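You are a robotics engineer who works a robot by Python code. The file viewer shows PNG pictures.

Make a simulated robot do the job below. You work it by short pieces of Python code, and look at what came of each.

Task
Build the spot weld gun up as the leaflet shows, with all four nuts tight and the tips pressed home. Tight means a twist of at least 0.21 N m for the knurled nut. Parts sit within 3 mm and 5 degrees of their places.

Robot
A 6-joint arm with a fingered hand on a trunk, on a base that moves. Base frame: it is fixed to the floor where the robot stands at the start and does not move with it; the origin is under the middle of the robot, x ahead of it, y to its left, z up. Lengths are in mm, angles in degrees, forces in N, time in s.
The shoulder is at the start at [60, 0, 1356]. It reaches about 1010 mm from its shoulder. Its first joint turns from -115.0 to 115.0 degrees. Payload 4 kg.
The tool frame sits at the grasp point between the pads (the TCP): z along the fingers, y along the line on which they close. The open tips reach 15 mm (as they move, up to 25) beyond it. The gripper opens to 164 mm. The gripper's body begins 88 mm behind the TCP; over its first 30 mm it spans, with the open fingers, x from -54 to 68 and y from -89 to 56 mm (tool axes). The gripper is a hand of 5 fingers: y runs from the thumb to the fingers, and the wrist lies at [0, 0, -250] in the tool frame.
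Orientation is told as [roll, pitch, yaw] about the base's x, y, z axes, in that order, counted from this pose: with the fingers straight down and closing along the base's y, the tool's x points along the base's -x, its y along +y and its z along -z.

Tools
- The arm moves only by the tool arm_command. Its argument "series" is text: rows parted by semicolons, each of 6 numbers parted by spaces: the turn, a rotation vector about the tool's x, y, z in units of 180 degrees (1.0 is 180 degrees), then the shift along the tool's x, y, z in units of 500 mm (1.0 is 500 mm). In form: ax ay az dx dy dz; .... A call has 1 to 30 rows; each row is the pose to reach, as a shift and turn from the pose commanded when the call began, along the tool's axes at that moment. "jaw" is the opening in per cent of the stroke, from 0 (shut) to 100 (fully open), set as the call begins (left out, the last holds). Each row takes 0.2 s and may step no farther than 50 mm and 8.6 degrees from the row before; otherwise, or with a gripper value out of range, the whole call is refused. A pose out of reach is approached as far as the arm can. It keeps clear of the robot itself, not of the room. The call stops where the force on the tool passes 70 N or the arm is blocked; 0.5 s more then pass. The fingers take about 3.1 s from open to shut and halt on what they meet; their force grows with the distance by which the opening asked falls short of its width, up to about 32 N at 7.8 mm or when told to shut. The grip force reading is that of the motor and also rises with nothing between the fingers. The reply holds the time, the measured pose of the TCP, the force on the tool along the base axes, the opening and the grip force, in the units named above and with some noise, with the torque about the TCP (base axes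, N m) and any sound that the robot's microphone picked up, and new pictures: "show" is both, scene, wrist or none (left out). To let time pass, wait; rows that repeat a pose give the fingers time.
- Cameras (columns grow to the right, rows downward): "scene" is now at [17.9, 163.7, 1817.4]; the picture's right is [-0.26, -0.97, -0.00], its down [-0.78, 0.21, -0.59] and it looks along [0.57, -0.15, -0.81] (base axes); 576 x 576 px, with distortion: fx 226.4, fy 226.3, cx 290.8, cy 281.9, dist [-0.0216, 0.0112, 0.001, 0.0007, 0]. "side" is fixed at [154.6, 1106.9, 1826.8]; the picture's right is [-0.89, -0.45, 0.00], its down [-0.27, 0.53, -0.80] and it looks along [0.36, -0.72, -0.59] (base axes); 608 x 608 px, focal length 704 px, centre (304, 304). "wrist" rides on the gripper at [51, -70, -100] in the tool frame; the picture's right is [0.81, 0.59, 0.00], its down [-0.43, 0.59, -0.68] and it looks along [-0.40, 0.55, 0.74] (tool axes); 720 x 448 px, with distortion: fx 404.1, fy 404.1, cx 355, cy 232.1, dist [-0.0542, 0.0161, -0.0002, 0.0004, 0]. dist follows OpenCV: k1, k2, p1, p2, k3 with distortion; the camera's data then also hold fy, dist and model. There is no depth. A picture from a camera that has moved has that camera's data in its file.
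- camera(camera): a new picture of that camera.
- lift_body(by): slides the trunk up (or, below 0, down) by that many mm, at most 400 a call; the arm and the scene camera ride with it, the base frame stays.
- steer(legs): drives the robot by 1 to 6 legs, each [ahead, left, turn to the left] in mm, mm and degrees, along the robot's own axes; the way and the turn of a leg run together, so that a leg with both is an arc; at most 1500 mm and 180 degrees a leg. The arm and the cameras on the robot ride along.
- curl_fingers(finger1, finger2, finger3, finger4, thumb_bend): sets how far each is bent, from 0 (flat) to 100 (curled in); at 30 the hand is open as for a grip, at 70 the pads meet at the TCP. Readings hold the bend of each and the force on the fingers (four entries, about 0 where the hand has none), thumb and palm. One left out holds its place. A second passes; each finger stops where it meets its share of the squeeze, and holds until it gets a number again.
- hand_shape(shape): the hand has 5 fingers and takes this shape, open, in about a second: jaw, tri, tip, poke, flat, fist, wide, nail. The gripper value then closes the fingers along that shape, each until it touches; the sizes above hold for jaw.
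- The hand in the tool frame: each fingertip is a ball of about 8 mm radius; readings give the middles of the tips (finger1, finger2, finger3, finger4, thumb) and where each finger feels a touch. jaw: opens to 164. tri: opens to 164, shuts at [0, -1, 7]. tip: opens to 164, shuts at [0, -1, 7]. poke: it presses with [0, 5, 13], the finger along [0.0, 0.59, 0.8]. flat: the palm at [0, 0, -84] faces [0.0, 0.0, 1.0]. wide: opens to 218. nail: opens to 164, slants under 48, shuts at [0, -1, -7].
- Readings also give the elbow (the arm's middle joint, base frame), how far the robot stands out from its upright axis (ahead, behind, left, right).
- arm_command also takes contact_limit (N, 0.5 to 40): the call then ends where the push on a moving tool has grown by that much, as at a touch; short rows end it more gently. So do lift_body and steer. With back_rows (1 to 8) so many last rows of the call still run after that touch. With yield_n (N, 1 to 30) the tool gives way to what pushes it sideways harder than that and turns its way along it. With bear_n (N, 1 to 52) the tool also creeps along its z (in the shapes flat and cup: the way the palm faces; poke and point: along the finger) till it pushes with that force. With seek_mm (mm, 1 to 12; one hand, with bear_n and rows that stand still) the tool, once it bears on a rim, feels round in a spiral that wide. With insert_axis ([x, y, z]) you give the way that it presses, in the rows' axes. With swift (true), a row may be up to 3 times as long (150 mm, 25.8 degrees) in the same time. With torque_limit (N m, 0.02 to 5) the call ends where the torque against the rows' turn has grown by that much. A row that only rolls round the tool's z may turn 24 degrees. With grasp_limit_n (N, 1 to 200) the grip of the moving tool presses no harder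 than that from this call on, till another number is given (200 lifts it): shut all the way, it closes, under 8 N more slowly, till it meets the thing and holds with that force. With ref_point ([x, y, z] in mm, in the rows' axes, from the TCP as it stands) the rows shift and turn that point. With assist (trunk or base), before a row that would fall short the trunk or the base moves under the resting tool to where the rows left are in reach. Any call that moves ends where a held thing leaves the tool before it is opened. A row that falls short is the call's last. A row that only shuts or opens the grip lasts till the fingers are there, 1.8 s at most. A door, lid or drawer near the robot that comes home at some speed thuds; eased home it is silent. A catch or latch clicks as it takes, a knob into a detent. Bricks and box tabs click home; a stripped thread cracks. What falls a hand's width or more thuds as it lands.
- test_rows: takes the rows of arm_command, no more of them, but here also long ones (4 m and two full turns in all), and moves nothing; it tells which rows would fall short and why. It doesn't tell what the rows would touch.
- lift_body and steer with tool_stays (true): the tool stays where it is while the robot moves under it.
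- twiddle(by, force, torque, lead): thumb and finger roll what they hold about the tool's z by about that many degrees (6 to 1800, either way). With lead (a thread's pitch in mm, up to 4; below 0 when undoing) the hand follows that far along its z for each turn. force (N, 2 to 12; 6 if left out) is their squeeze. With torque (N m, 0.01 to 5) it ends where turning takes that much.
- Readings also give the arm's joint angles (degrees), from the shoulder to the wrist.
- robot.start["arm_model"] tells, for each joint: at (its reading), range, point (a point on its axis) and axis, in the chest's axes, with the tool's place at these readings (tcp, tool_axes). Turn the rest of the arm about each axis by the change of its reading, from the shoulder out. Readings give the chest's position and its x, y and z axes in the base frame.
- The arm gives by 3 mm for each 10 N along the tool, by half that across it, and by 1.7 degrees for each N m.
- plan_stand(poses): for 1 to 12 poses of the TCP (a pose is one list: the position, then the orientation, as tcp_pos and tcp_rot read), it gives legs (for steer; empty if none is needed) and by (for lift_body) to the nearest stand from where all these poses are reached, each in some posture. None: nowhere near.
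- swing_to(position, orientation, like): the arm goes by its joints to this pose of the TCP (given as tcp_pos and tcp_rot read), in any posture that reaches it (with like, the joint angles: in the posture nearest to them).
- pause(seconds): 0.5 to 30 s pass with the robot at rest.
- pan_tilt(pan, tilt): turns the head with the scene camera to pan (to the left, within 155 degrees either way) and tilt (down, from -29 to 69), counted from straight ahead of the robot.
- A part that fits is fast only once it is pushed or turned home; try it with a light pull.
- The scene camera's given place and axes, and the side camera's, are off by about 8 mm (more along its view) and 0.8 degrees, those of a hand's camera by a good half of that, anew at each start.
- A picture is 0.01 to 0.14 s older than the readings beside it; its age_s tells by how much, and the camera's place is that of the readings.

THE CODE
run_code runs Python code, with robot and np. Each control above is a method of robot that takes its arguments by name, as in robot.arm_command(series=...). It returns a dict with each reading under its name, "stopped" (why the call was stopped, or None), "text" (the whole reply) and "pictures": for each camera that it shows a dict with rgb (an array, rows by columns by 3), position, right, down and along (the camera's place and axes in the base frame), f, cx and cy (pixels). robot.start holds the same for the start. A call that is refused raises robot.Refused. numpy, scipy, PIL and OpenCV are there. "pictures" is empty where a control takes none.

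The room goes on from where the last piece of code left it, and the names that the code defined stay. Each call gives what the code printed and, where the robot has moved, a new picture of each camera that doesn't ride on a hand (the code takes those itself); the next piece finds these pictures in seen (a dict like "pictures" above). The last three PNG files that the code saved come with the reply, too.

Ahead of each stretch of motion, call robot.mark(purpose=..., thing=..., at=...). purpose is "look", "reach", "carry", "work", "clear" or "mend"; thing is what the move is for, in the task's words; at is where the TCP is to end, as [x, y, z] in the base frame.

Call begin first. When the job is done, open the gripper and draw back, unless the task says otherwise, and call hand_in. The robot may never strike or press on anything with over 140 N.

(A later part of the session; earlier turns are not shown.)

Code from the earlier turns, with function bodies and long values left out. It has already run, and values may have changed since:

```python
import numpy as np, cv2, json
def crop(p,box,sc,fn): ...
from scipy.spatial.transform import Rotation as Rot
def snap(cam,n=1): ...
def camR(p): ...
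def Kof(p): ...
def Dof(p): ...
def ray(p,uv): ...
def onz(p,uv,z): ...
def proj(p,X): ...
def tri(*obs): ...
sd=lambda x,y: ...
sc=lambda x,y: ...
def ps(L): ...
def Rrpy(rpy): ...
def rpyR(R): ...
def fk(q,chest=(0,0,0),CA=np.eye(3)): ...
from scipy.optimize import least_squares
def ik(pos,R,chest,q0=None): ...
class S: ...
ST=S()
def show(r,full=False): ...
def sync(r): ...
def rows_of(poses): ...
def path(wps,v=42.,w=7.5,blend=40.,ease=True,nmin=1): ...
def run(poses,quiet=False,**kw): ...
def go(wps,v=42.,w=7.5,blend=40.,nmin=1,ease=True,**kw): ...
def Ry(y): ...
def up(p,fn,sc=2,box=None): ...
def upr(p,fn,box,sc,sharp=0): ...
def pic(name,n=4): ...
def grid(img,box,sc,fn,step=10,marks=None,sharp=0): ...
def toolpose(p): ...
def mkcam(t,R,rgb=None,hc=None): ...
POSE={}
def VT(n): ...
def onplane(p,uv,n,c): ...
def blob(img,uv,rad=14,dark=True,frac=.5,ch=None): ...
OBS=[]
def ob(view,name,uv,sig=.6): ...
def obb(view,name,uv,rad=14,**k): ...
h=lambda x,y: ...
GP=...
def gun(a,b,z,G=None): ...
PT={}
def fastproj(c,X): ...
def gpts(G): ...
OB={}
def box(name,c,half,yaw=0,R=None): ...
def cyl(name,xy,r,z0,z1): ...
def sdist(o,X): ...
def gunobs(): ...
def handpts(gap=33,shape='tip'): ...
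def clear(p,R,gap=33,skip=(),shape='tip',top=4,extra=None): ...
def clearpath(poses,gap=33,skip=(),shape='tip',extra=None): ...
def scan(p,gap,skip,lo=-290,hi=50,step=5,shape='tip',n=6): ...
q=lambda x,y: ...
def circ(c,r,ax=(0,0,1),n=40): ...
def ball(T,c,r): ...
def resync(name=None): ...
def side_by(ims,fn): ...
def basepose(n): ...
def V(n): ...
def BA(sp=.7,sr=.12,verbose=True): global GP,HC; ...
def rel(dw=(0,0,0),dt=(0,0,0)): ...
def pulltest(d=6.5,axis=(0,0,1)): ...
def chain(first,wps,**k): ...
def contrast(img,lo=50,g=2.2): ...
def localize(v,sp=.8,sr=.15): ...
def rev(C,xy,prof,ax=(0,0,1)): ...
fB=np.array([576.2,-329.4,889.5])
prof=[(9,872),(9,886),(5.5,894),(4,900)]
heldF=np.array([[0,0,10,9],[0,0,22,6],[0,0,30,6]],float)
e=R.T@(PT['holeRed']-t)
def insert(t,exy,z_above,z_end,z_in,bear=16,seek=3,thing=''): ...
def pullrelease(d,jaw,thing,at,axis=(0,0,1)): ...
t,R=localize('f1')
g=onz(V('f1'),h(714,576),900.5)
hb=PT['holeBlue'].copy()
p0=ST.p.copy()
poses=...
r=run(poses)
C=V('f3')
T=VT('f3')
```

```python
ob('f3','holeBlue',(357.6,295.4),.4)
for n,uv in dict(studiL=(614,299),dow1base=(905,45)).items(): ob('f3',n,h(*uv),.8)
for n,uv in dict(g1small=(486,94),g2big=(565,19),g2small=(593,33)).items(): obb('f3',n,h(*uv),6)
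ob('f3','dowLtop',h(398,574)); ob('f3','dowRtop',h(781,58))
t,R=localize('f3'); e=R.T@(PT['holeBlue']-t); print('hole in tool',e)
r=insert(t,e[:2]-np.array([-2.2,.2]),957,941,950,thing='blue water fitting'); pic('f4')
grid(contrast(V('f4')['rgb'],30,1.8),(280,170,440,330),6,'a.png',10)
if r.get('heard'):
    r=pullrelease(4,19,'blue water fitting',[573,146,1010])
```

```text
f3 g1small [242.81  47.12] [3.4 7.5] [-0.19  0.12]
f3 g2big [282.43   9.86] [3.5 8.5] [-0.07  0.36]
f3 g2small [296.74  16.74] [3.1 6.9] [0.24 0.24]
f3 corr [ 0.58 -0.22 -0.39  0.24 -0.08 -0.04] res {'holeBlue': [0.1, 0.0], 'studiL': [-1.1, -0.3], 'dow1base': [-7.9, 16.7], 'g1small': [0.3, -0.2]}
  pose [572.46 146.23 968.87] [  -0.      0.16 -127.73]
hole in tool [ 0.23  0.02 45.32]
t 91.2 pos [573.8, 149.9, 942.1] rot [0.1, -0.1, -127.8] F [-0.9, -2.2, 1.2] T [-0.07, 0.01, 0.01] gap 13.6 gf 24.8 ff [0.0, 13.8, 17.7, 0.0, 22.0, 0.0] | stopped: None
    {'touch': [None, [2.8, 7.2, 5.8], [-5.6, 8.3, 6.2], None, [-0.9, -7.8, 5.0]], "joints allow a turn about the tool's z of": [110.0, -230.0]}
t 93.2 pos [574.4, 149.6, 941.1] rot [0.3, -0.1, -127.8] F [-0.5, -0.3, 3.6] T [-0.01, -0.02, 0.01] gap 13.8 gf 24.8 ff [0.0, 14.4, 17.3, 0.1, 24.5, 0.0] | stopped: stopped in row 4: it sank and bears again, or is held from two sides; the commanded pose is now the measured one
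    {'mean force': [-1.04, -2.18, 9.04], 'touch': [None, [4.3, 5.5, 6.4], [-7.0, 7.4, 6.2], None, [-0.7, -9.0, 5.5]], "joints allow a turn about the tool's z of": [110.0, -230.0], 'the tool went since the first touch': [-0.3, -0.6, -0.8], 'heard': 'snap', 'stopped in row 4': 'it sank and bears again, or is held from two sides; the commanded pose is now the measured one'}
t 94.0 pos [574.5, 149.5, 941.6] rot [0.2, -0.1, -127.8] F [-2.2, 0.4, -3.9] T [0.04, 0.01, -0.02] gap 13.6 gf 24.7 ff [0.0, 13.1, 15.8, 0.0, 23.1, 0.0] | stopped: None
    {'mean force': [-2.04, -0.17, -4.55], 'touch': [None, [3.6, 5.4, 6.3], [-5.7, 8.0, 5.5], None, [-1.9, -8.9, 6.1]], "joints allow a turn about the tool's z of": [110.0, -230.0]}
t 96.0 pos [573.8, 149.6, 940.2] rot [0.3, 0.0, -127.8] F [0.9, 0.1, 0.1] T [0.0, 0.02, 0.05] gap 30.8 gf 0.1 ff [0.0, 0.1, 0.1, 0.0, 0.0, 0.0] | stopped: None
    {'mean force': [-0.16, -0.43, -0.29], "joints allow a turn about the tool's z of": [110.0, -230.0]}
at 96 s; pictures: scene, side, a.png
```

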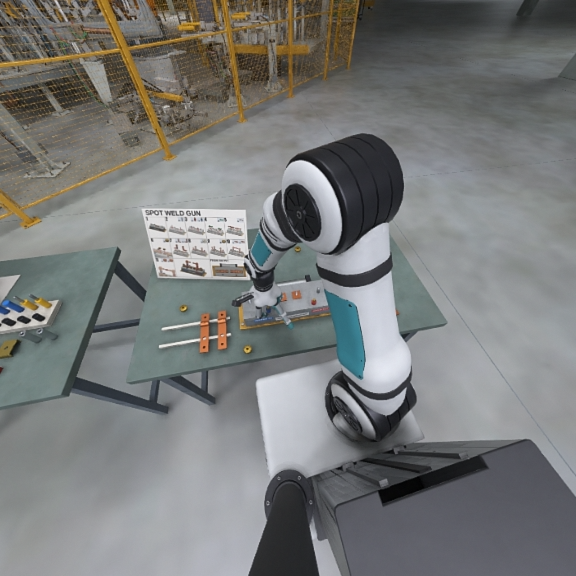

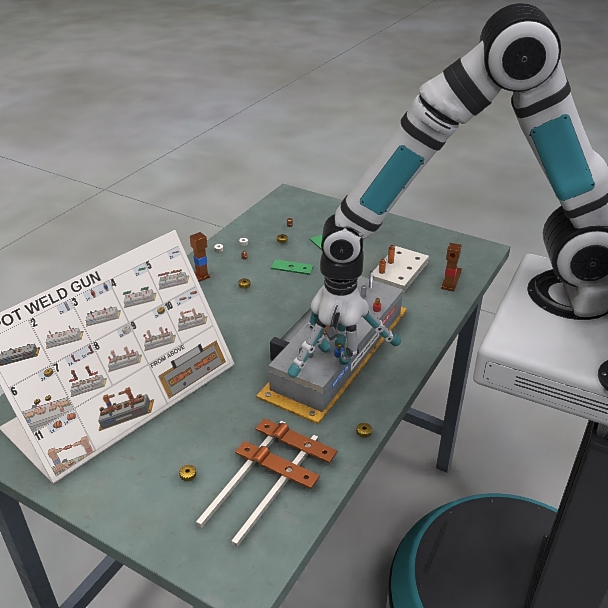

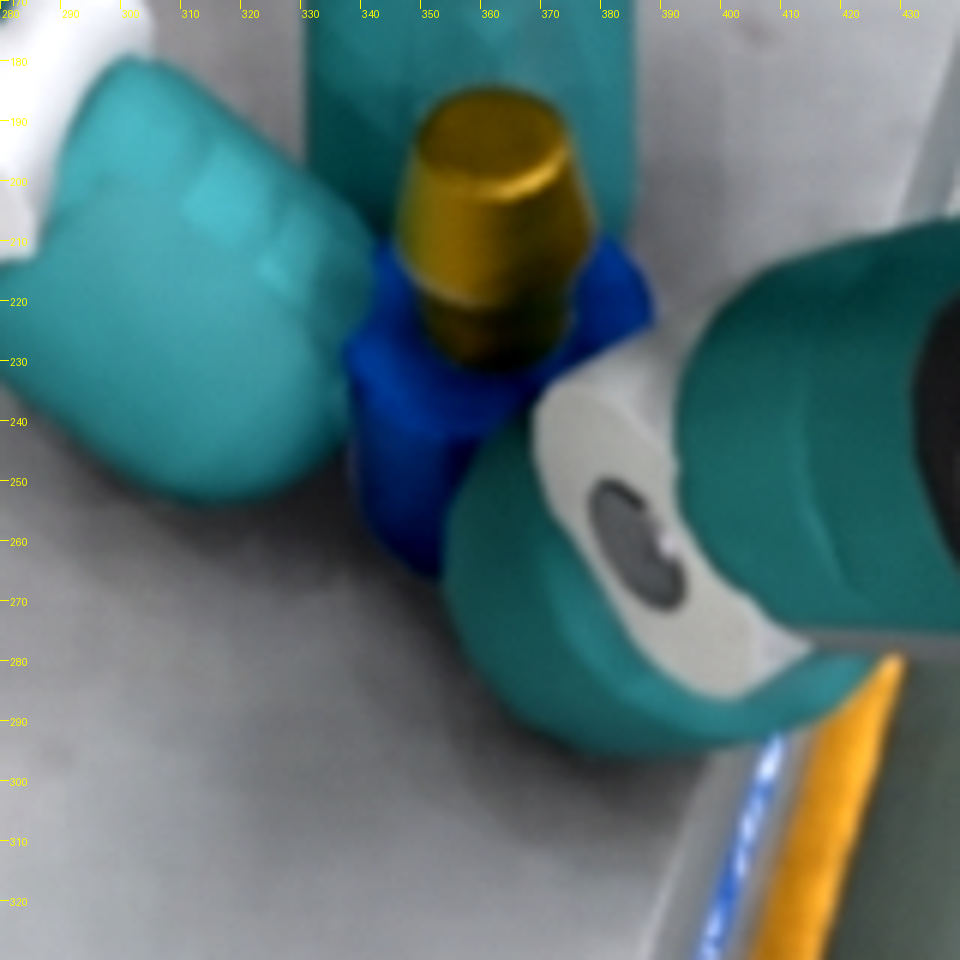

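```python
OBS[:]=[o if (o[0],o[1])!=('f3','dow1base') else ('f3','dow2base',o[2],o[3]) for o in OBS]
cyl('fitBg',PT['holeBlue'],9,GP['z'],GP['z']+14);cyl('fitBg2',PT['holeBlue'],5.5,GP['z'],GP['z']+29)
for n in ('g1small','nutD'): PT.pop(n,None)
OBS[:]=[o for o in OBS if o[1]!='nutD']
BA(verbose=False); print({k:PT[k] for k in ('g1big','g1small','g2big','g2small','nutC','s1a','shLtop','shStop')})
B=V('b2');E=V('e4')
c1=np.array([onz(B,h(*u),855.5) for u in[(475,210),(518,183),(644,229),(606,258)]]);c2=np.array([onz(E,h(*u),855.5) for u in[(458,101),(516,85),(587,150),(526,168)]])
for c in(c1,c2): print(c,[np.linalg.norm(c[i]-c[i-1]).round(1) for i in range(4)],c.mean(0))
print(onz(V('f3'),h(398,574),948),onz(V('f3'),h(398,574),950),PT['holeL'])
side_by([grid(B['rgb'],(230,80,330,140),7,None,10),grid(E['rgb'],(215,32,315,92),7,None,10)],'a.png')
```

```text
cost 54.9 n 194 HC [-0.32 -3.46  0.24 -0.18  0.26  0.37] +- [0.53 0.53 3.96 0.09 0.07 0.07]
{'x': 614.77, 'y': 59.26, 'z': 923.37, 'yaw': -3.37, 'hole': 114.72, 'fit': 84.74, 'fitb': 47.15, 'stud': 149.45, 'studz': 44.05, 'si': 28.01, 'siz': 22.11, 'L': 179.16, 'W': 59.81, 'bL': 192.49, 'bW': 50.04, 'bz': -62.16, 'pL': 204.32, 'pW': 69.13, 'pz': -66.47, 'pad': 15.54, 'padz': 4.41, 'boff': -4.75, 'padb': 16.96, 'poff': 0.23} [0.48 0.55 3.98 0.07]
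large: {('b1', 'padLBL'): [-0.1, -2.1], ('b1', 'padLFR'): [0.3, 2.2], ('b2', 'padLFR'): [-1.8, -0.5], ('b2', 'padRFL'): [-0.5, 1.6]}
{'g1big': array([ 851.13, -177.64,  854.38]), 'g1small': array([ 816.64, -184.58,  854.46]), 'g2big': array([ 819.1 , -306.26,  854.6 ]), 'g2small': array([ 789.21, -286.94,  854.89]), 'nutC': array([911.68, -55.15, 864.05]), 's1a': array([632.37, 328.39, 867.15]), 'shLtop': array([ 629.61, -282.62,  918.99]), 'shStop': array([ 632.29, -231.98,  907.16])}
[[ 890.99 -148.75  855.5 ]
 [ 897.69 -185.32  855.5 ]
 [ 800.87 -204.91  855.5 ]
 [ 794.73 -170.89  855.5 ]] [np.float64(98.8), np.float64(37.2), np.float64(98.8), np.float64(34.6)] [ 846.07 -177.47  855.5 ]
[[ 867.15 -313.76  855.5 ]
 [ 846.24 -345.4   855.5 ]
 [ 762.13 -289.92  855.5 ]
 [ 782.78 -260.79  855.5 ]] [np.float64(99.6), np.float64(37.9), np.float64(100.8), np.float64(35.7)] [ 814.58 -302.47  855.5 ]
[622.87 173.14 948.  ] [621.57 174.1  950.  ] [621.52 173.78 923.37]
at 96 s; pictures: a.png
```

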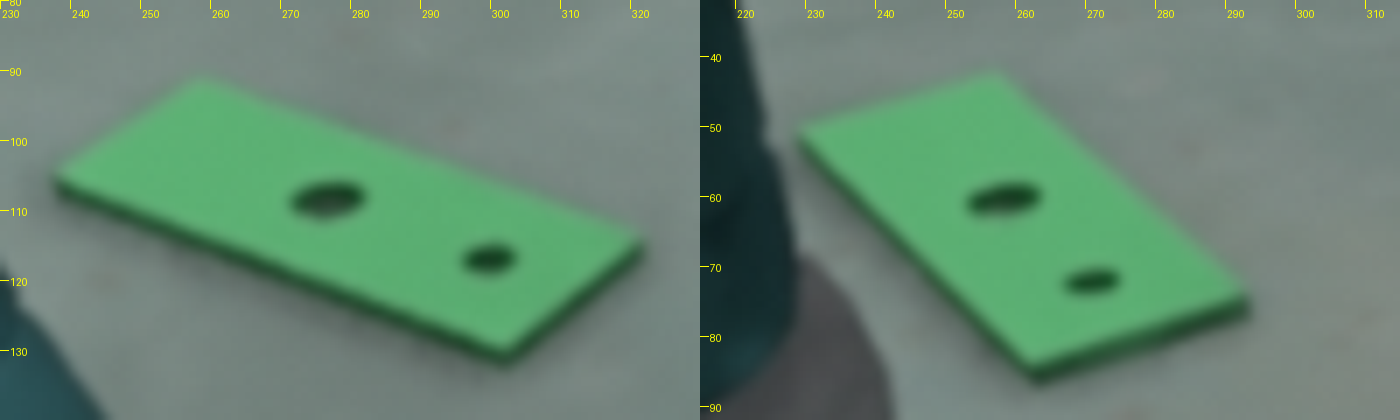

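```python
gunobs(); cyl('dowL',gun(115,0,0),6,GP['z'],GP['z']+27); cyl('dowR',gun(-115,0,0),6,GP['z'],GP['z']+27)
ZT=851.5; box('table',(770,30,ZT-20),(355,590,20),-3.7)
ST.p=np.array([574.,149.3,941.5])
r=go([(rel((0,0,55)),Ry(-128)),(rel((35,-40,78)),Ry(-135))],blend=50)
r=robot.hand_shape(shape='nail'); show(r); ST.r=r
g1=np.array([847.5,-178.3,ZT])
robot.mark(purpose='reach',thing='green plate',at=[847.5,-178.3,856])
poses=path([(g1+[-60,70,155],Ry(-160)),(g1+[0,0,55],Ry(-168.6))],blend=120)
print(len(poses),clearpath(poses,164),robot.test_rows(series=rows_of(poses))['text'])
r=run(poses,jaw=29); print(r['fingertips'],r['bend']); pic('g1')
C=V('g1'); grid(C['rgb'],(0,0,720,448),2,'a.png',50,[proj(C,PT[k]) for k in ('g1big','g1small','g2big','g2small')])
```

```text
t 97.2 pos [610.2, 108.1, 1020.8] rot [-0.3, 0.2, -135.1] F [-0.4, -0.5, 0.3] T [0.02, 0.01, -0.03] gap 30.6 gf 0.0 ff [0.1, 0.1, 0.1, 0.0, 0.0, 0.1] | stopped: None
    {"joints allow a turn about the tool's z of": [110.0, -230.0]}
t 98.2 pos [610.1, 108.1, 1020.6] rot [-0.2, 0.2, -135.0] F [0.3, -0.2, -0.5] T [-0.02, -0.02, -0.04] gap 156.7 gf 0.1 ff [0.0, 0.0, 0.0, 0.0, 0.0, 0.0] | stopped: None
11 [(39.5, 'table', 'f2', 10), (48.2, 'studR', 'f4', 5), (49.5, 'fitBg2', 'th', 1), (51.4, 'gun', 'f4', 8), (53.4, 'studiL', 'th', 3)] every row is in reach
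fingertips at the last pose, as now bent (base frame): [[951.0, -121.0, 918.0], [913.0, -239.0, 900.0], [810.0, -260.0, 900.0], [732.0, -165.0, 917.0], [830.0, -90.0, 901.0]]
t 101.7 pos [848.5, -177.5, 907.6] rot [-0.2, 0.2, -168.5] F [-0.1, 0.2, 0.5] T [0.02, -0.01, 0.01] gap 48.5 gf 0.1 ff [0.0, 0.1, 0.0, 0.0, 0.1, 0.0] | stopped: None
    {"joints allow a turn about the tool's z of": [110.0, -230.0]}
[[113.6, -36.5, -10.9], [18.8, 25.0, -8.2], [-19.7, 25.2, -8.0], [-112.8, -37.2, -11.2], [-0.7, -32.2, -7.0]] [0.0, 63.0, 63.0, 0.0, 51.0]
at 102 s; pictures: scene, side, a.png
```

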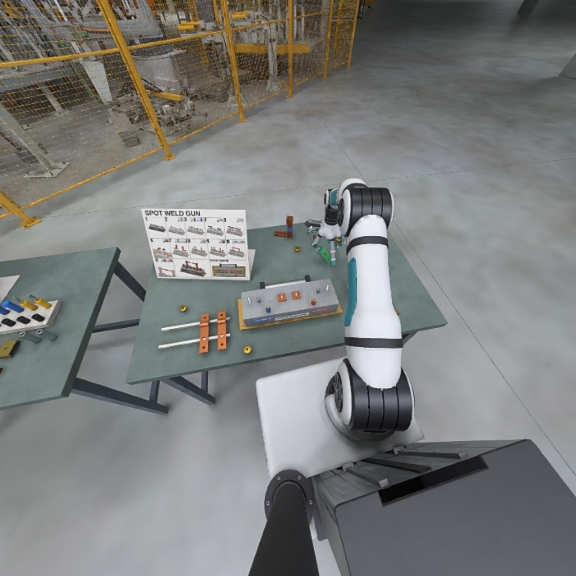

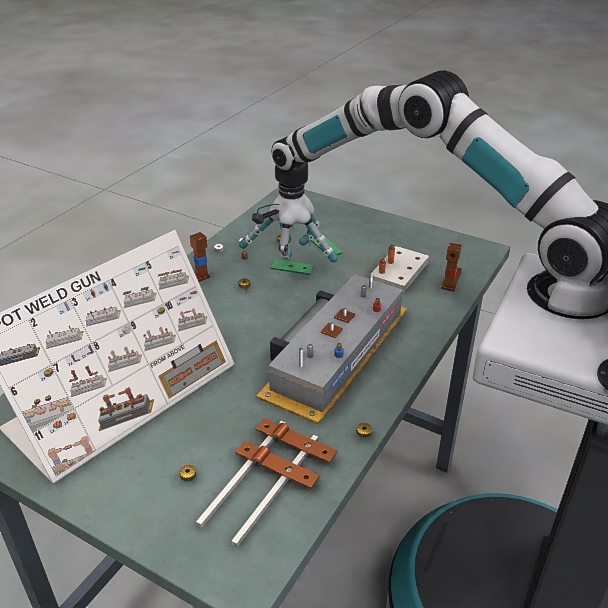

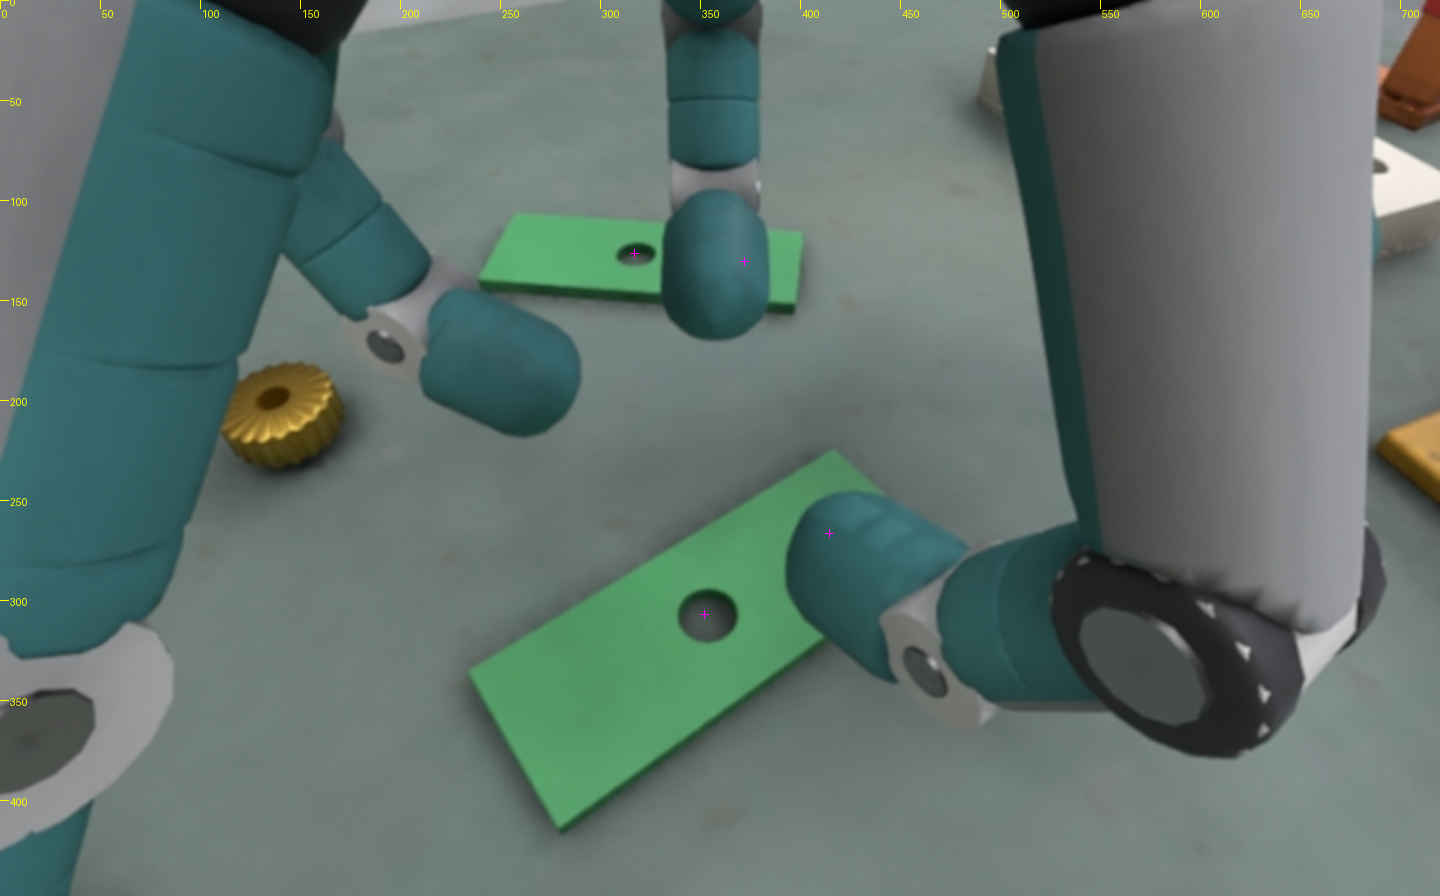

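```python
obb('g1','g1big',h(708,615),22); obb('g1','g2big',h(636,254),12)
ob('g1','nutD',h(273,398)); ob('b2','nutD',h(595,108)); ob('g1','plBR',h(1378,443))
BA(verbose=False); C=V('g1'); t,R=POSE['g1']; print(t,rpyR(R),PT['g1big'],PT['g1small'],PT['g2big'],PT['g2small'],PT['nutD'])
zg=PT['g1big'][2]
cs=np.array([onz(C,h(*u),zg) for u in[(469,671),(560,827),(836,449)]]); print(cs,np.linalg.norm(cs[1]-cs[0]),np.linalg.norm(cs[2]-cs[0]),np.degrees(np.arctan2(*(cs[2]-cs[0])[[1,0]])))
cs2=np.array([onz(C,h(*u),zg) for u in[(516,213),(479,280),(795,303),(804,233)]]);print(cs2,[np.linalg.norm(cs2[i]-cs2[i-1]).round(1) for i in range(4)])
def platelines(hole,az,z,L=(-47,53),W=18,holes=((0,6.5),(35,4.7))):
    e=np.array([np.cos(np.radians(az)),np.sin(np.radians(az)),0]);n=np.array([-e[1],e[0],0]);c=np.array([hole[0],hole[1],z])
    out=[np.array([c+e*a+n*b for a,b in[(L[0],-W),(L[1],-W),(L[1],W),(L[0],W),(L[0],-W)]])]
    out=[np.concatenate([np.linspace(out[0][i],out[0][i+1],12) for i in range(4)])]
    return out+[circ(c+e*a,r_) for a,r_ in holes]
grid(C['rgb'],(220,210,460,430),5,'a.png',20,[proj(C,x) for x in platelines(PT['g1big'],-168.6,zg)])
```

```text
g1 g1big [354.07 307.68] [27.2 30.9] [0.07 0.18]
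g1 g2big [318.25 126.65] [10.  20.3] [ 0.25 -0.35]
cost 61.6 n 201 HC [-0.21 -3.44  0.24 -0.2   0.21  0.37] +- [0.51 0.51 3.96 0.08 0.06 0.07]
{'x': 614.87, 'y': 59.3, 'z': 923.45, 'yaw': -3.36, 'hole': 114.64, 'fit': 84.71, 'fitb': 47.14, 'stud': 149.35, 'studz': 43.99, 'si': 27.98, 'siz': 22.11, 'L': 179.04, 'W': 59.81, 'bL': 192.27, 'bW': 50.16, 'bz': -62.59, 'pL': 204.09, 'pW': 69.48, 'pz': -67.1, 'pad': 15.53, 'padz': 4.42, 'boff': -4.71, 'padb': 16.96, 'poff': 0.58} [0.47 0.51 3.98 0.07]
large: {('b1', 'padLBL'): [-0.1, -2.0], ('b1', 'padLFR'): [0.2, 2.2], ('b2', 'padLFR'): [-1.8, -0.5], ('b2', 'padRFL'): [-0.5, 1.6], ('c4', 'plFR'): [0.0, 1.5], ('d1', 'topBR'): [-1.5, 0.6]}
[ 847.55 -177.89  907.99] [  -0.4    -0.02 -168.4 ] [ 850.13 -176.86  855.55] [ 816.18 -184.12  855.27] [ 818.51 -305.65  855.7 ] [ 788.48 -285.89  856.04] [ 927.6  -274.09  865.03]
[[ 899.35 -185.41  855.55]
 [ 891.36 -148.86  855.55]
 [ 802.09 -206.3   855.55]] 37.408968174565224 99.47703369530613 -167.87353484109414
[[ 847.69 -345.89  855.55]
 [ 867.76 -313.66  855.55]
 [ 784.14 -262.06  855.55]
 [ 764.08 -293.44  855.55]] [np.float64(98.7), np.float64(38.0), np.float64(98.3), np.float64(37.2)]
at 102 s; pictures: a.png
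```

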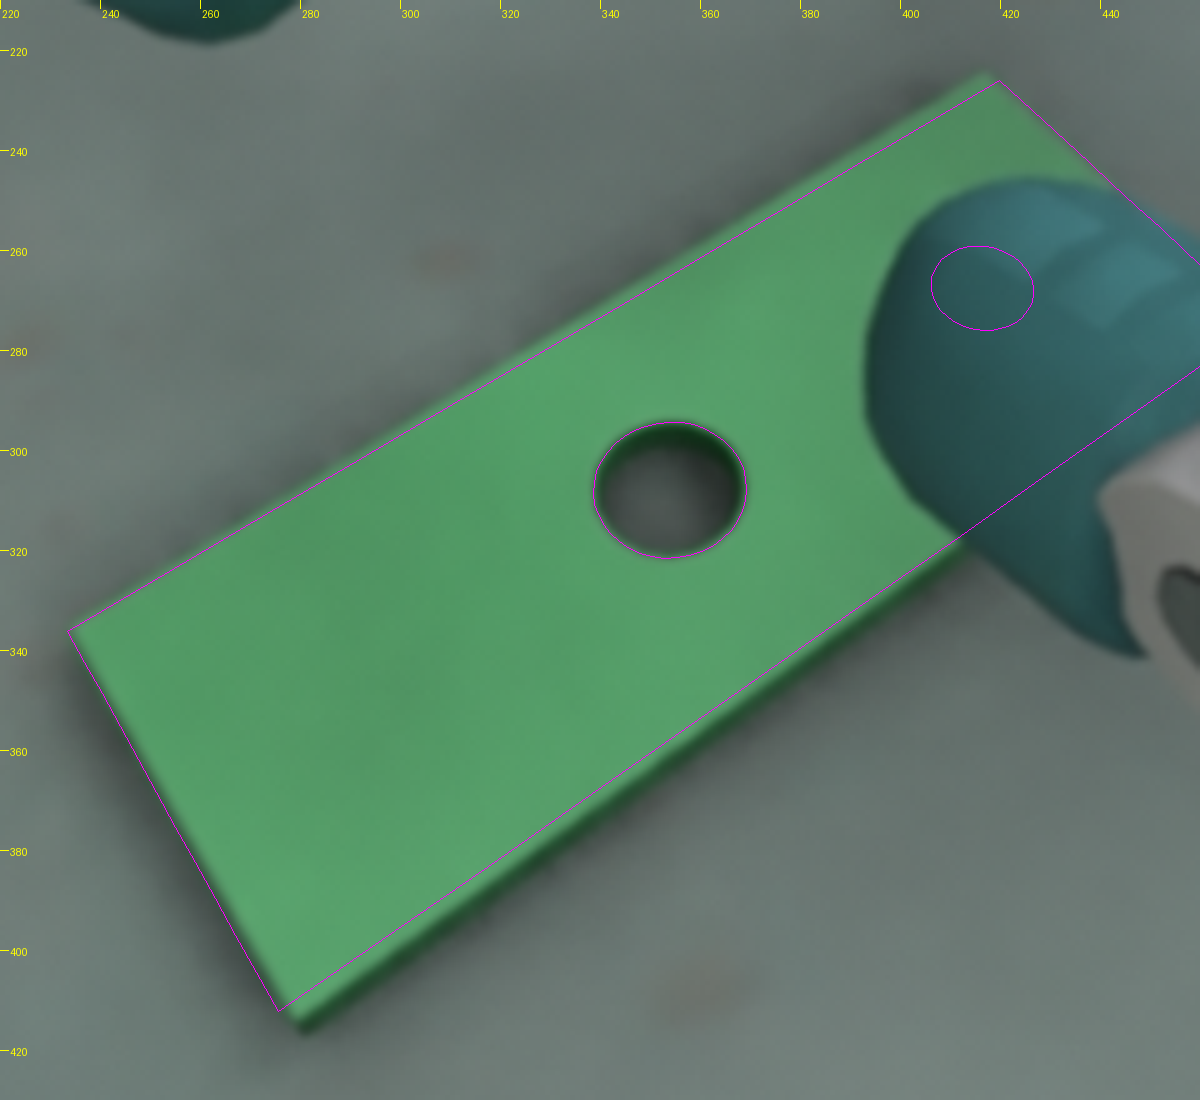

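```python
ST.p=t.copy(); ST.R=R.copy()
Rg=Ry(-167.9); g=np.array([847.2,-177.5,860.5])+3.5*Rg[:,1]
r=go([(g+[0,0,18],Rg),(g,Rg)],v=18,blend=16,contact_limit=3); pic('g2'); print(r['fingertips'])
obb('g2','g1big',proj(V('g2'),PT['g1big'])[0],26); obb('g2','g2big',proj(V('g2'),PT['g2big'])[0],12)
t,R=localize('g2'); print('hole in tool',R.T@(PT['g1big']-t))
grid(V('g2')['rgb'],(180,90,540,400),3.5,'a.png',20)
```

```text
t 104.0 pos [850.6, -181.1, 860.9] rot [0.1, 0.1, -168.2] F [-0.9, 0.3, -0.2] T [0.03, -0.01, -0.02] gap 48.5 gf 0.0 ff [0.0, 0.0, 0.0, 0.0, 0.1, 0.0] | stopped: None
    {"joints allow a turn about the tool's z of": [110.0, -230.0]}
[[113.1, -36.9, -11.6], [18.8, 25.0, -8.2], [-19.7, 25.2, -8.0], [-112.8, -37.2, -11.2], [-0.7, -32.2, -7.0]]
g2 g1big [356.99 240.64] [27.  39.5] [-6.85 -2.07]
g2 g2big [316.19  59.88] [ 9.4 21. ] [-3.57 -0.78]
g2 corr [-1.75  1.6  -0.2  -0.03  0.01  0.08] res {'g1big': [0.1, 0.0], 'g2big': [-0.1, -0.0]}
  pose [ 848.85 -179.82  861.22] [   0.14    0.1  -168.09]
hole in tool [ 1.85 -2.65  5.67]
at 104 s; pictures: scene, side, a.png
```

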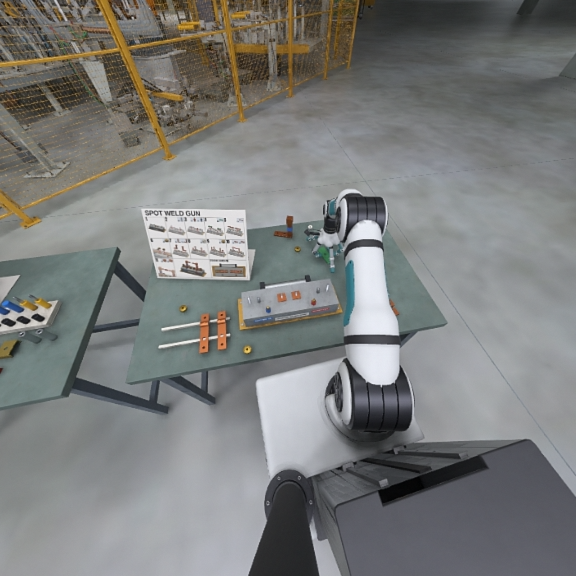

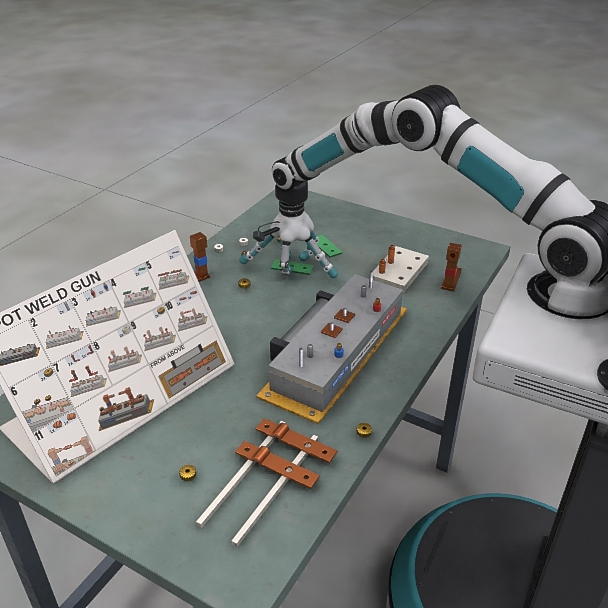

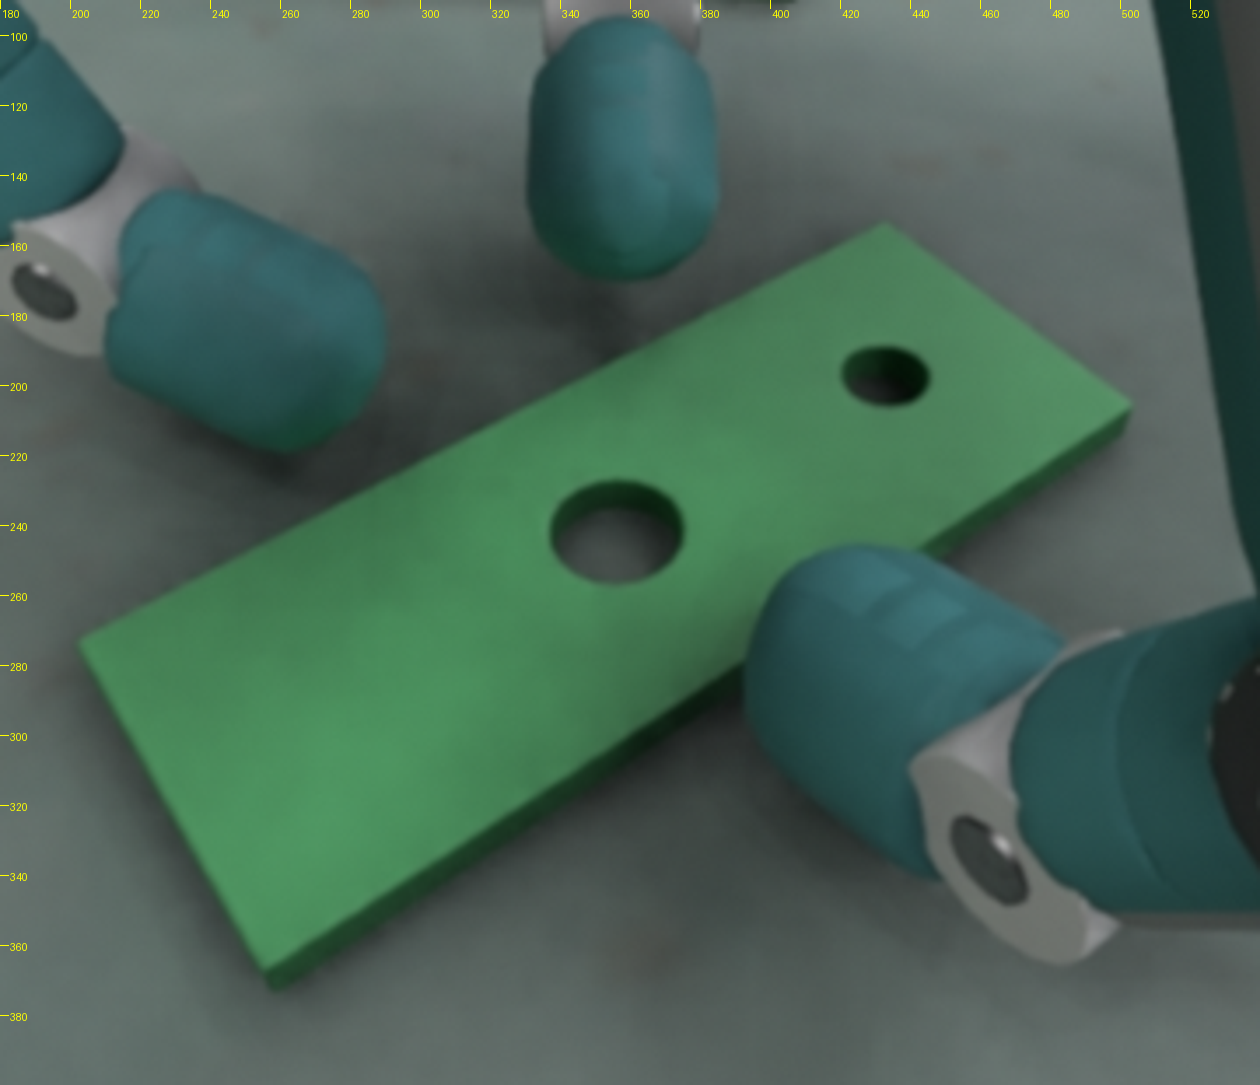

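```python
ST.p=t.copy()
p=rel(dt=(0,.6,0))
r=run([(p,ST.R)]*7,bear_n=3); print(r['fingertips']); ST.R=Rg
r=run([(ST.p,ST.R)]*8,jaw=0,grasp_limit_n=5,bear_n=3); print(r['fingertips']); ST.R=Rg; pic('g3')
grid(V('g3')['rgb'],(180,90,540,400),3.5,'a.png',20)
```

```text
t 105.9 pos [849.4, -182.8, 851.1] rot [0.1, 0.1, -168.2] F [0.0, -0.1, -0.5] T [-0.01, 0.01, 0.0] gap 48.5 gf 0.0 ff [0.1, 0.1, 0.0, 0.0, 0.0, 0.0] | stopped: None
    {'mean force': [0.17, 0.01, -0.1], "joints allow a turn about the tool's z of": [110.0, -230.0]}
[[113.1, -36.9, -11.6], [18.8, 25.0, -8.2], [-19.7, 25.2, -8.0], [-112.8, -37.2, -11.2], [-0.7, -32.2, -7.0]]
t 108.9 pos [849.7, -182.0, 853.6] rot [-0.2, 0.1, -168.1] F [0.1, 0.7, 2.1] T [0.1, 0.02, 0.03] gap 37.3 gf 5.2 ff [1.7, 2.7, 2.9, 1.4, 6.0, 0.0] | stopped: None
    {'mean force': [-0.06, 0.43, 3.85], 'touch': [[103.5, -33.6, 4.4], [16.0, 16.1, 0.2], [-15.7, 16.3, 0.0], [-104.9, -34.0, 2.6], [0.1, -22.0, -0.8]], "joints allow a turn about the tool's z of": [110.0, -230.0]}
[[104.3, -33.8, -2.5], [15.5, 22.5, -6.6], [-16.4, 21.8, -7.4], [-104.4, -34.6, -4.3], [0.5, -27.8, -7.2]]
at 109 s; pictures: scene, side, a.png
```

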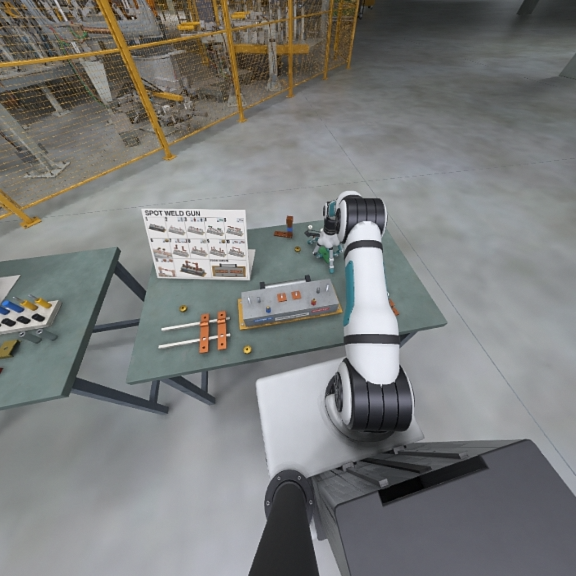

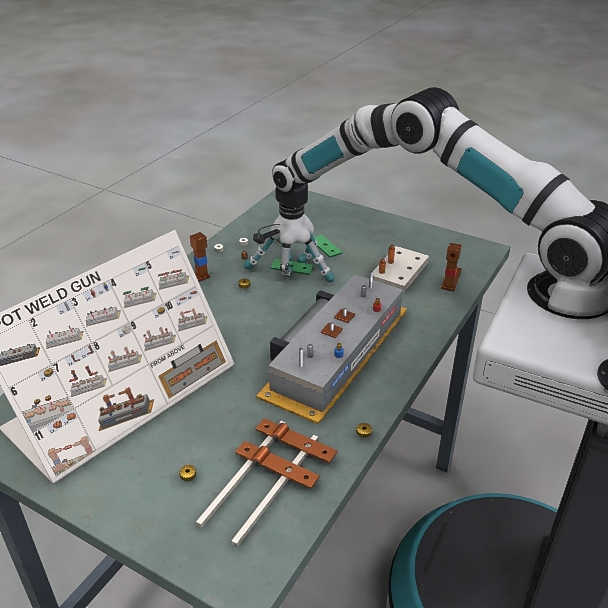

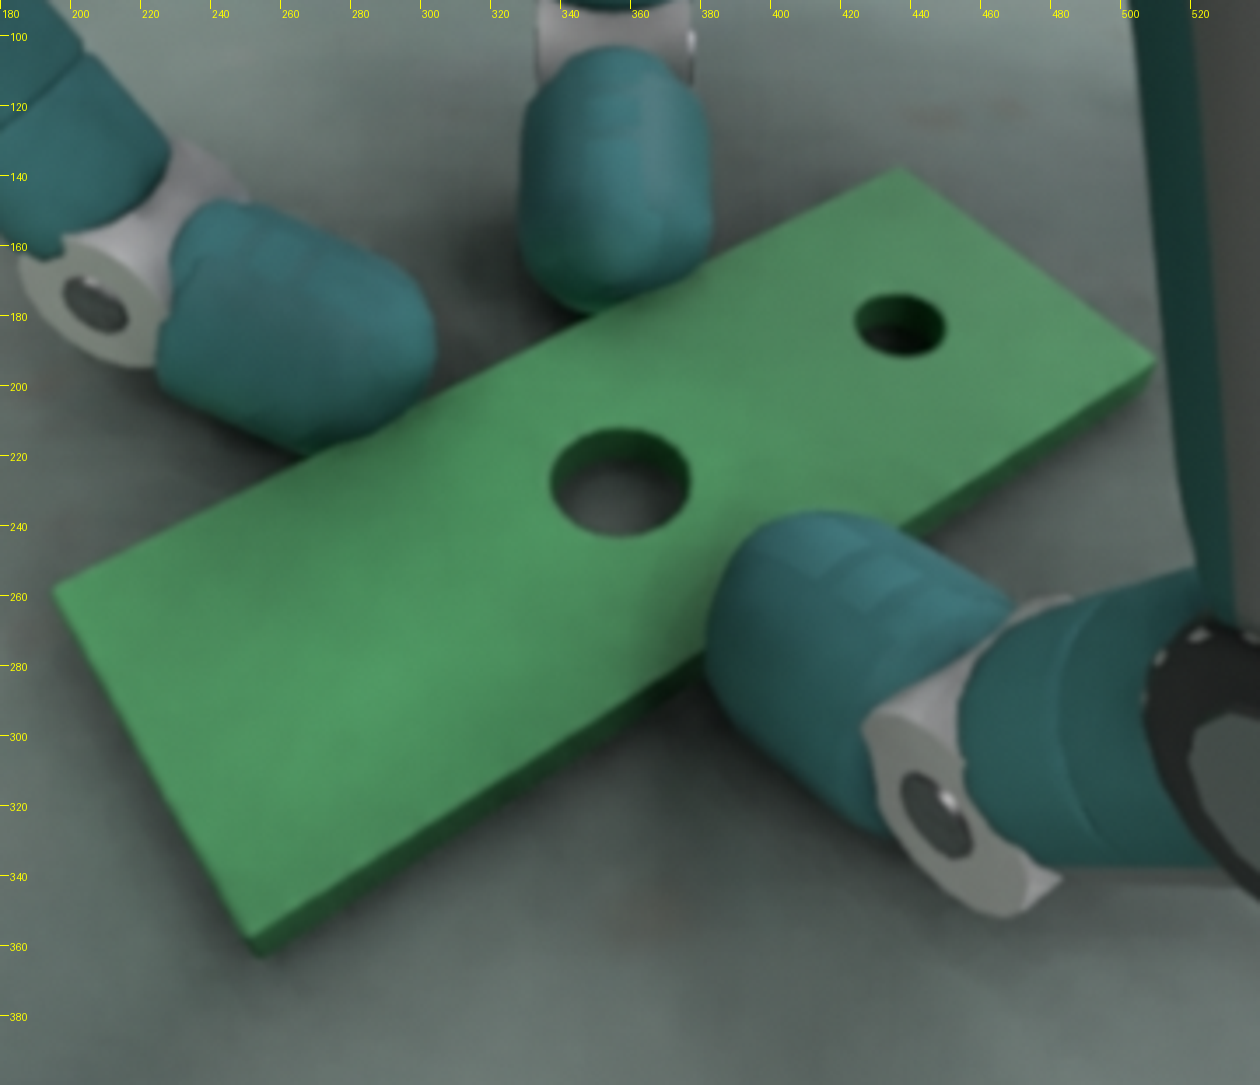

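```python
robot.mark(purpose='carry',thing='green plate',at=gun(-118,0,3).tolist())
p0=ST.p.copy()
r=run([(p0+[0,0,z],ST.R) for z in (6,14,22,30)]); print(r['fingertips']); pic('g4')
side_by([grid(V(n)['rgb'],(180,110,540,400),2,None,20) for n in('g3','g4')],'a.png')
```

```text
t 110.1 pos [849.8, -182.3, 882.0] rot [0.2, 0.2, -168.2] F [0.3, -0.2, -0.4] T [-0.02, 0.03, 0.02] gap 37.0 gf 5.2 ff [0.1, 3.0, 3.0, 0.1, 6.2, 0.0] | stopped: None
    {'touch': [None, [17.6, 14.7, 0.5], [-16.5, 15.3, 0.7], None, [-0.1, -22.5, 0.5]], "joints allow a turn about the tool's z of": [110.0, -230.0]}
[[100.7, -33.0, -0.7], [15.5, 21.7, -7.4], [-16.4, 21.8, -7.4], [-101.9, -34.4, -2.6], [0.5, -27.8, -7.2]]
at 110 s; pictures: scene, side, a.png
```

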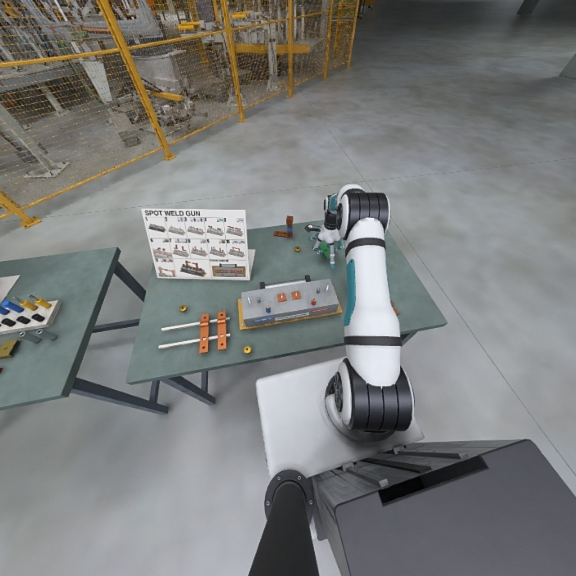

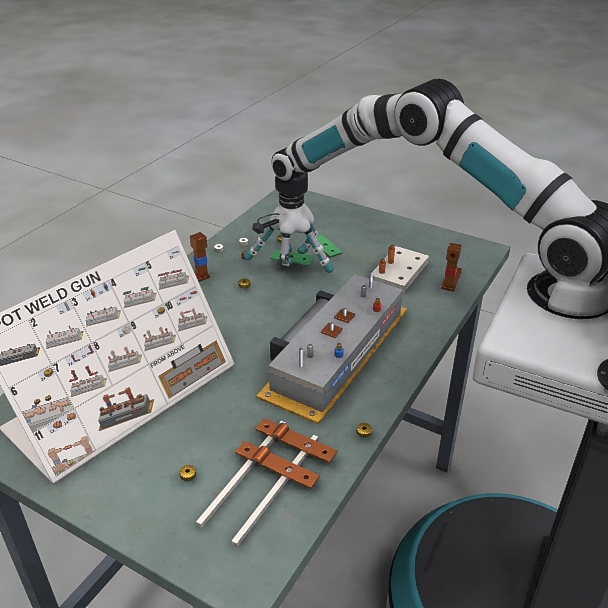

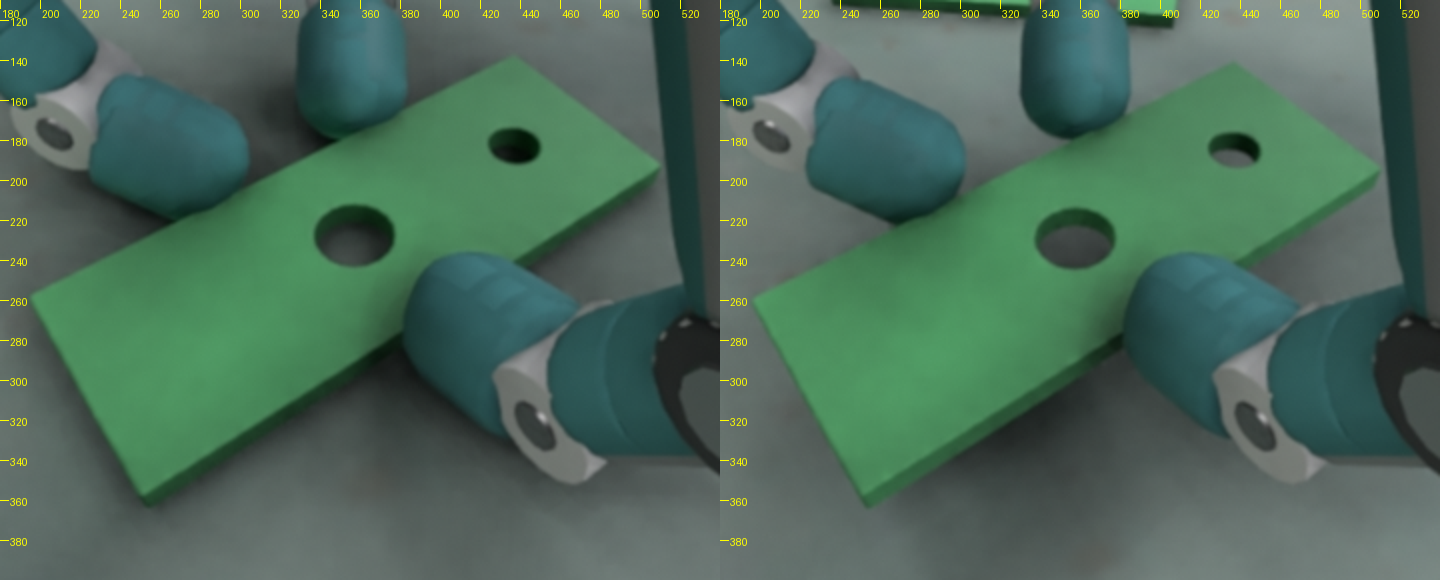

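```python
from scipy.ndimage import map_coordinates, gaussian_filter
def edgefit(C,model,x0,prior,chan,iters=(5,3,2,1.5),minamp=6,mask=None):
    """model(x)->list of (Nx3 polyline); chan: function rgb->scalar that is high on the part; finds the strongest step along each normal"""
    G=gaussian_filter(chan(C['rgb'].astype(float)),.5); x=np.array(x0,float); x0=x.copy()
    def pts(x): return [fastproj(C,L) for L in model(x)]
    for rg in iters:
        U=pts(x); N=[];Q=[];OK=[]
        for u in U:
            tg=np.gradient(u,axis=0); n=np.c_[tg[:,1],-tg[:,0]]; n/=np.linalg.norm(n,axis=1)[:,None]+1e-9
            s=np.arange(-rg-1,rg+1.01,.2); xy=u[:,None,:]+s[None,:,None]*n[:,None,:]
            pr=map_coordinates(G,[xy[...,1]-.5,xy[...,0]-.5],order=3,mode='nearest'); d=np.abs(pr[:,10:]-pr[:,:-10]); sm=s[5:-5]
            i=d.argmax(1); ok=(d.max(1)>minamp)&(i>0)&(i<len(sm)-1)&(u[:,0]>2)&(u[:,0]<718)&(u[:,1]>2)&(u[:,1]<446)
            q=u+sm[i][:,None]*n
            if mask is not None: ok&=~mask[np.clip(q[:,1].astype(int),0,447),np.clip(q[:,0].astype(int),0,719)]
            N.append(n);Q.append(q);OK.append(ok)
        N=np.concatenate(N);Q=np.concatenate(Q);OK=np.concatenate(OK)
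        f=lambda x:np.r_[(((np.concatenate(pts(x))-Q)*N).sum(1))[OK]/.5,(x-x0)/np.array(prior,float)]
        s_=least_squares(f,x,loss='cauchy',f_scale=1.5); x=s_.x
    e=f(x)[:OK.sum()]*.5; print('edges',OK.sum(),'/',len(OK),'median|e|',np.median(np.abs(e)).round(2),'x',x,'sd',np.sqrt(np.diag(np.linalg.inv(s_.jac.T@s_.jac))))
    return x
def fingermask(rgb):
    a=gaussian_filter(rgb.astype(float),(1,1,0)); m=(a[...,2]>a[...,0]*1.45)&(a[...,1]>a[...,0]*1.4)&(np.abs(a[...,1]-a[...,2])<.16*a[...,1])
    return cv2.dilate(m.astype(np.uint8),np.ones((7,7),np.uint8))>0
def seg(a,b,n=30): return np.linspace(np.array(a,float),np.array(b,float),n)[1:-1]
def rectm(a0,a1,W,z=0): return [seg((a0,-W,z),(a1,-W,z),50),seg((a1,-W,z),(a1,W,z),20),seg((a1,W,z),(a0,W,z),50),seg((a0,W,z),(a0,-W,z),20)]
def place(Ls,p,R): return [L@R.T+p for L in Ls]
Rz=lambda a:Rot.from_euler('z',a,degrees=True).as_matrix()
green=lambda a:a[...,1]-.5*(a[...,0]+a[...,2])+.25*a[...,1]
C=V('g2')
mk=lambda x:place(rectm(x[3],x[4],x[5])+[circ((0,0,0),x[6]),circ((x[7],0,0),x[8])],np.array([x[0],x[1],855.55]),Rz(x[2]))
xg=edgefit(C,mk,[850.1,-176.9,-168,-46.5,53,18.8,6.5,35,4.7],[3,3,2,2,2,2,1,1,1],green,mask=fingermask(C['rgb']))
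a=grid(C['rgb'],(180,110,540,400),2,None,20,[fastproj(C,L) for L in mk(xg)])
PLATE=rectm(xg[3],xg[4],xg[5])+[circ((0,0,0),xg[6]),circ((xg[7],0,0),xg[8])]
Rflip=np.diag([1.,-1,-1])
def inhand(x): return np.array(x[:3]),Rot.from_rotvec(np.radians([x[3],x[4],0])).as_matrix()@Rz(x[5])@Rflip
T=VT('g4'); mk2=lambda x:place(PLATE,*inhand(x))
xh=edgefit(T,mk2,[2,-3,-.3,0,0,180],[3,3,3,3,3,3],green,mask=fingermask(T['rgb']))
b=grid(T['rgb'],(180,110,540,400),2,None,20,[fastproj(T,L) for L in mk2(xh)]); side_by([a,b],'a.png')
T3=VT('g3'); edgefit(T3,mk2,[2,-3,-1.3,0,0,180],[3,3,3,3,3,3],green,mask=fingermask(T3['rgb']))
```

```text
edges 200 / 212 median|e| 0.1 x [ 850.57 -176.65 -167.89  -46.81   52.9    18.95    6.4    35.04    4.56] sd [0.04 0.02 0.04 0.06 0.08 0.02 0.03 0.07 0.04]
edges 187 / 212 median|e| 0.1 x [  2.17  -3.57  -1.44  -0.48   0.32 180.01] sd [0.03 0.06 0.09 0.12 0.1  0.07]
edges 188 / 212 median|e| 0.1 x [  2.27  -3.52  -2.22  -2.02  -0.05 179.89] sd [0.03 0.06 0.09 0.12 0.1  0.07]
at 110 s; pictures: a.png
```

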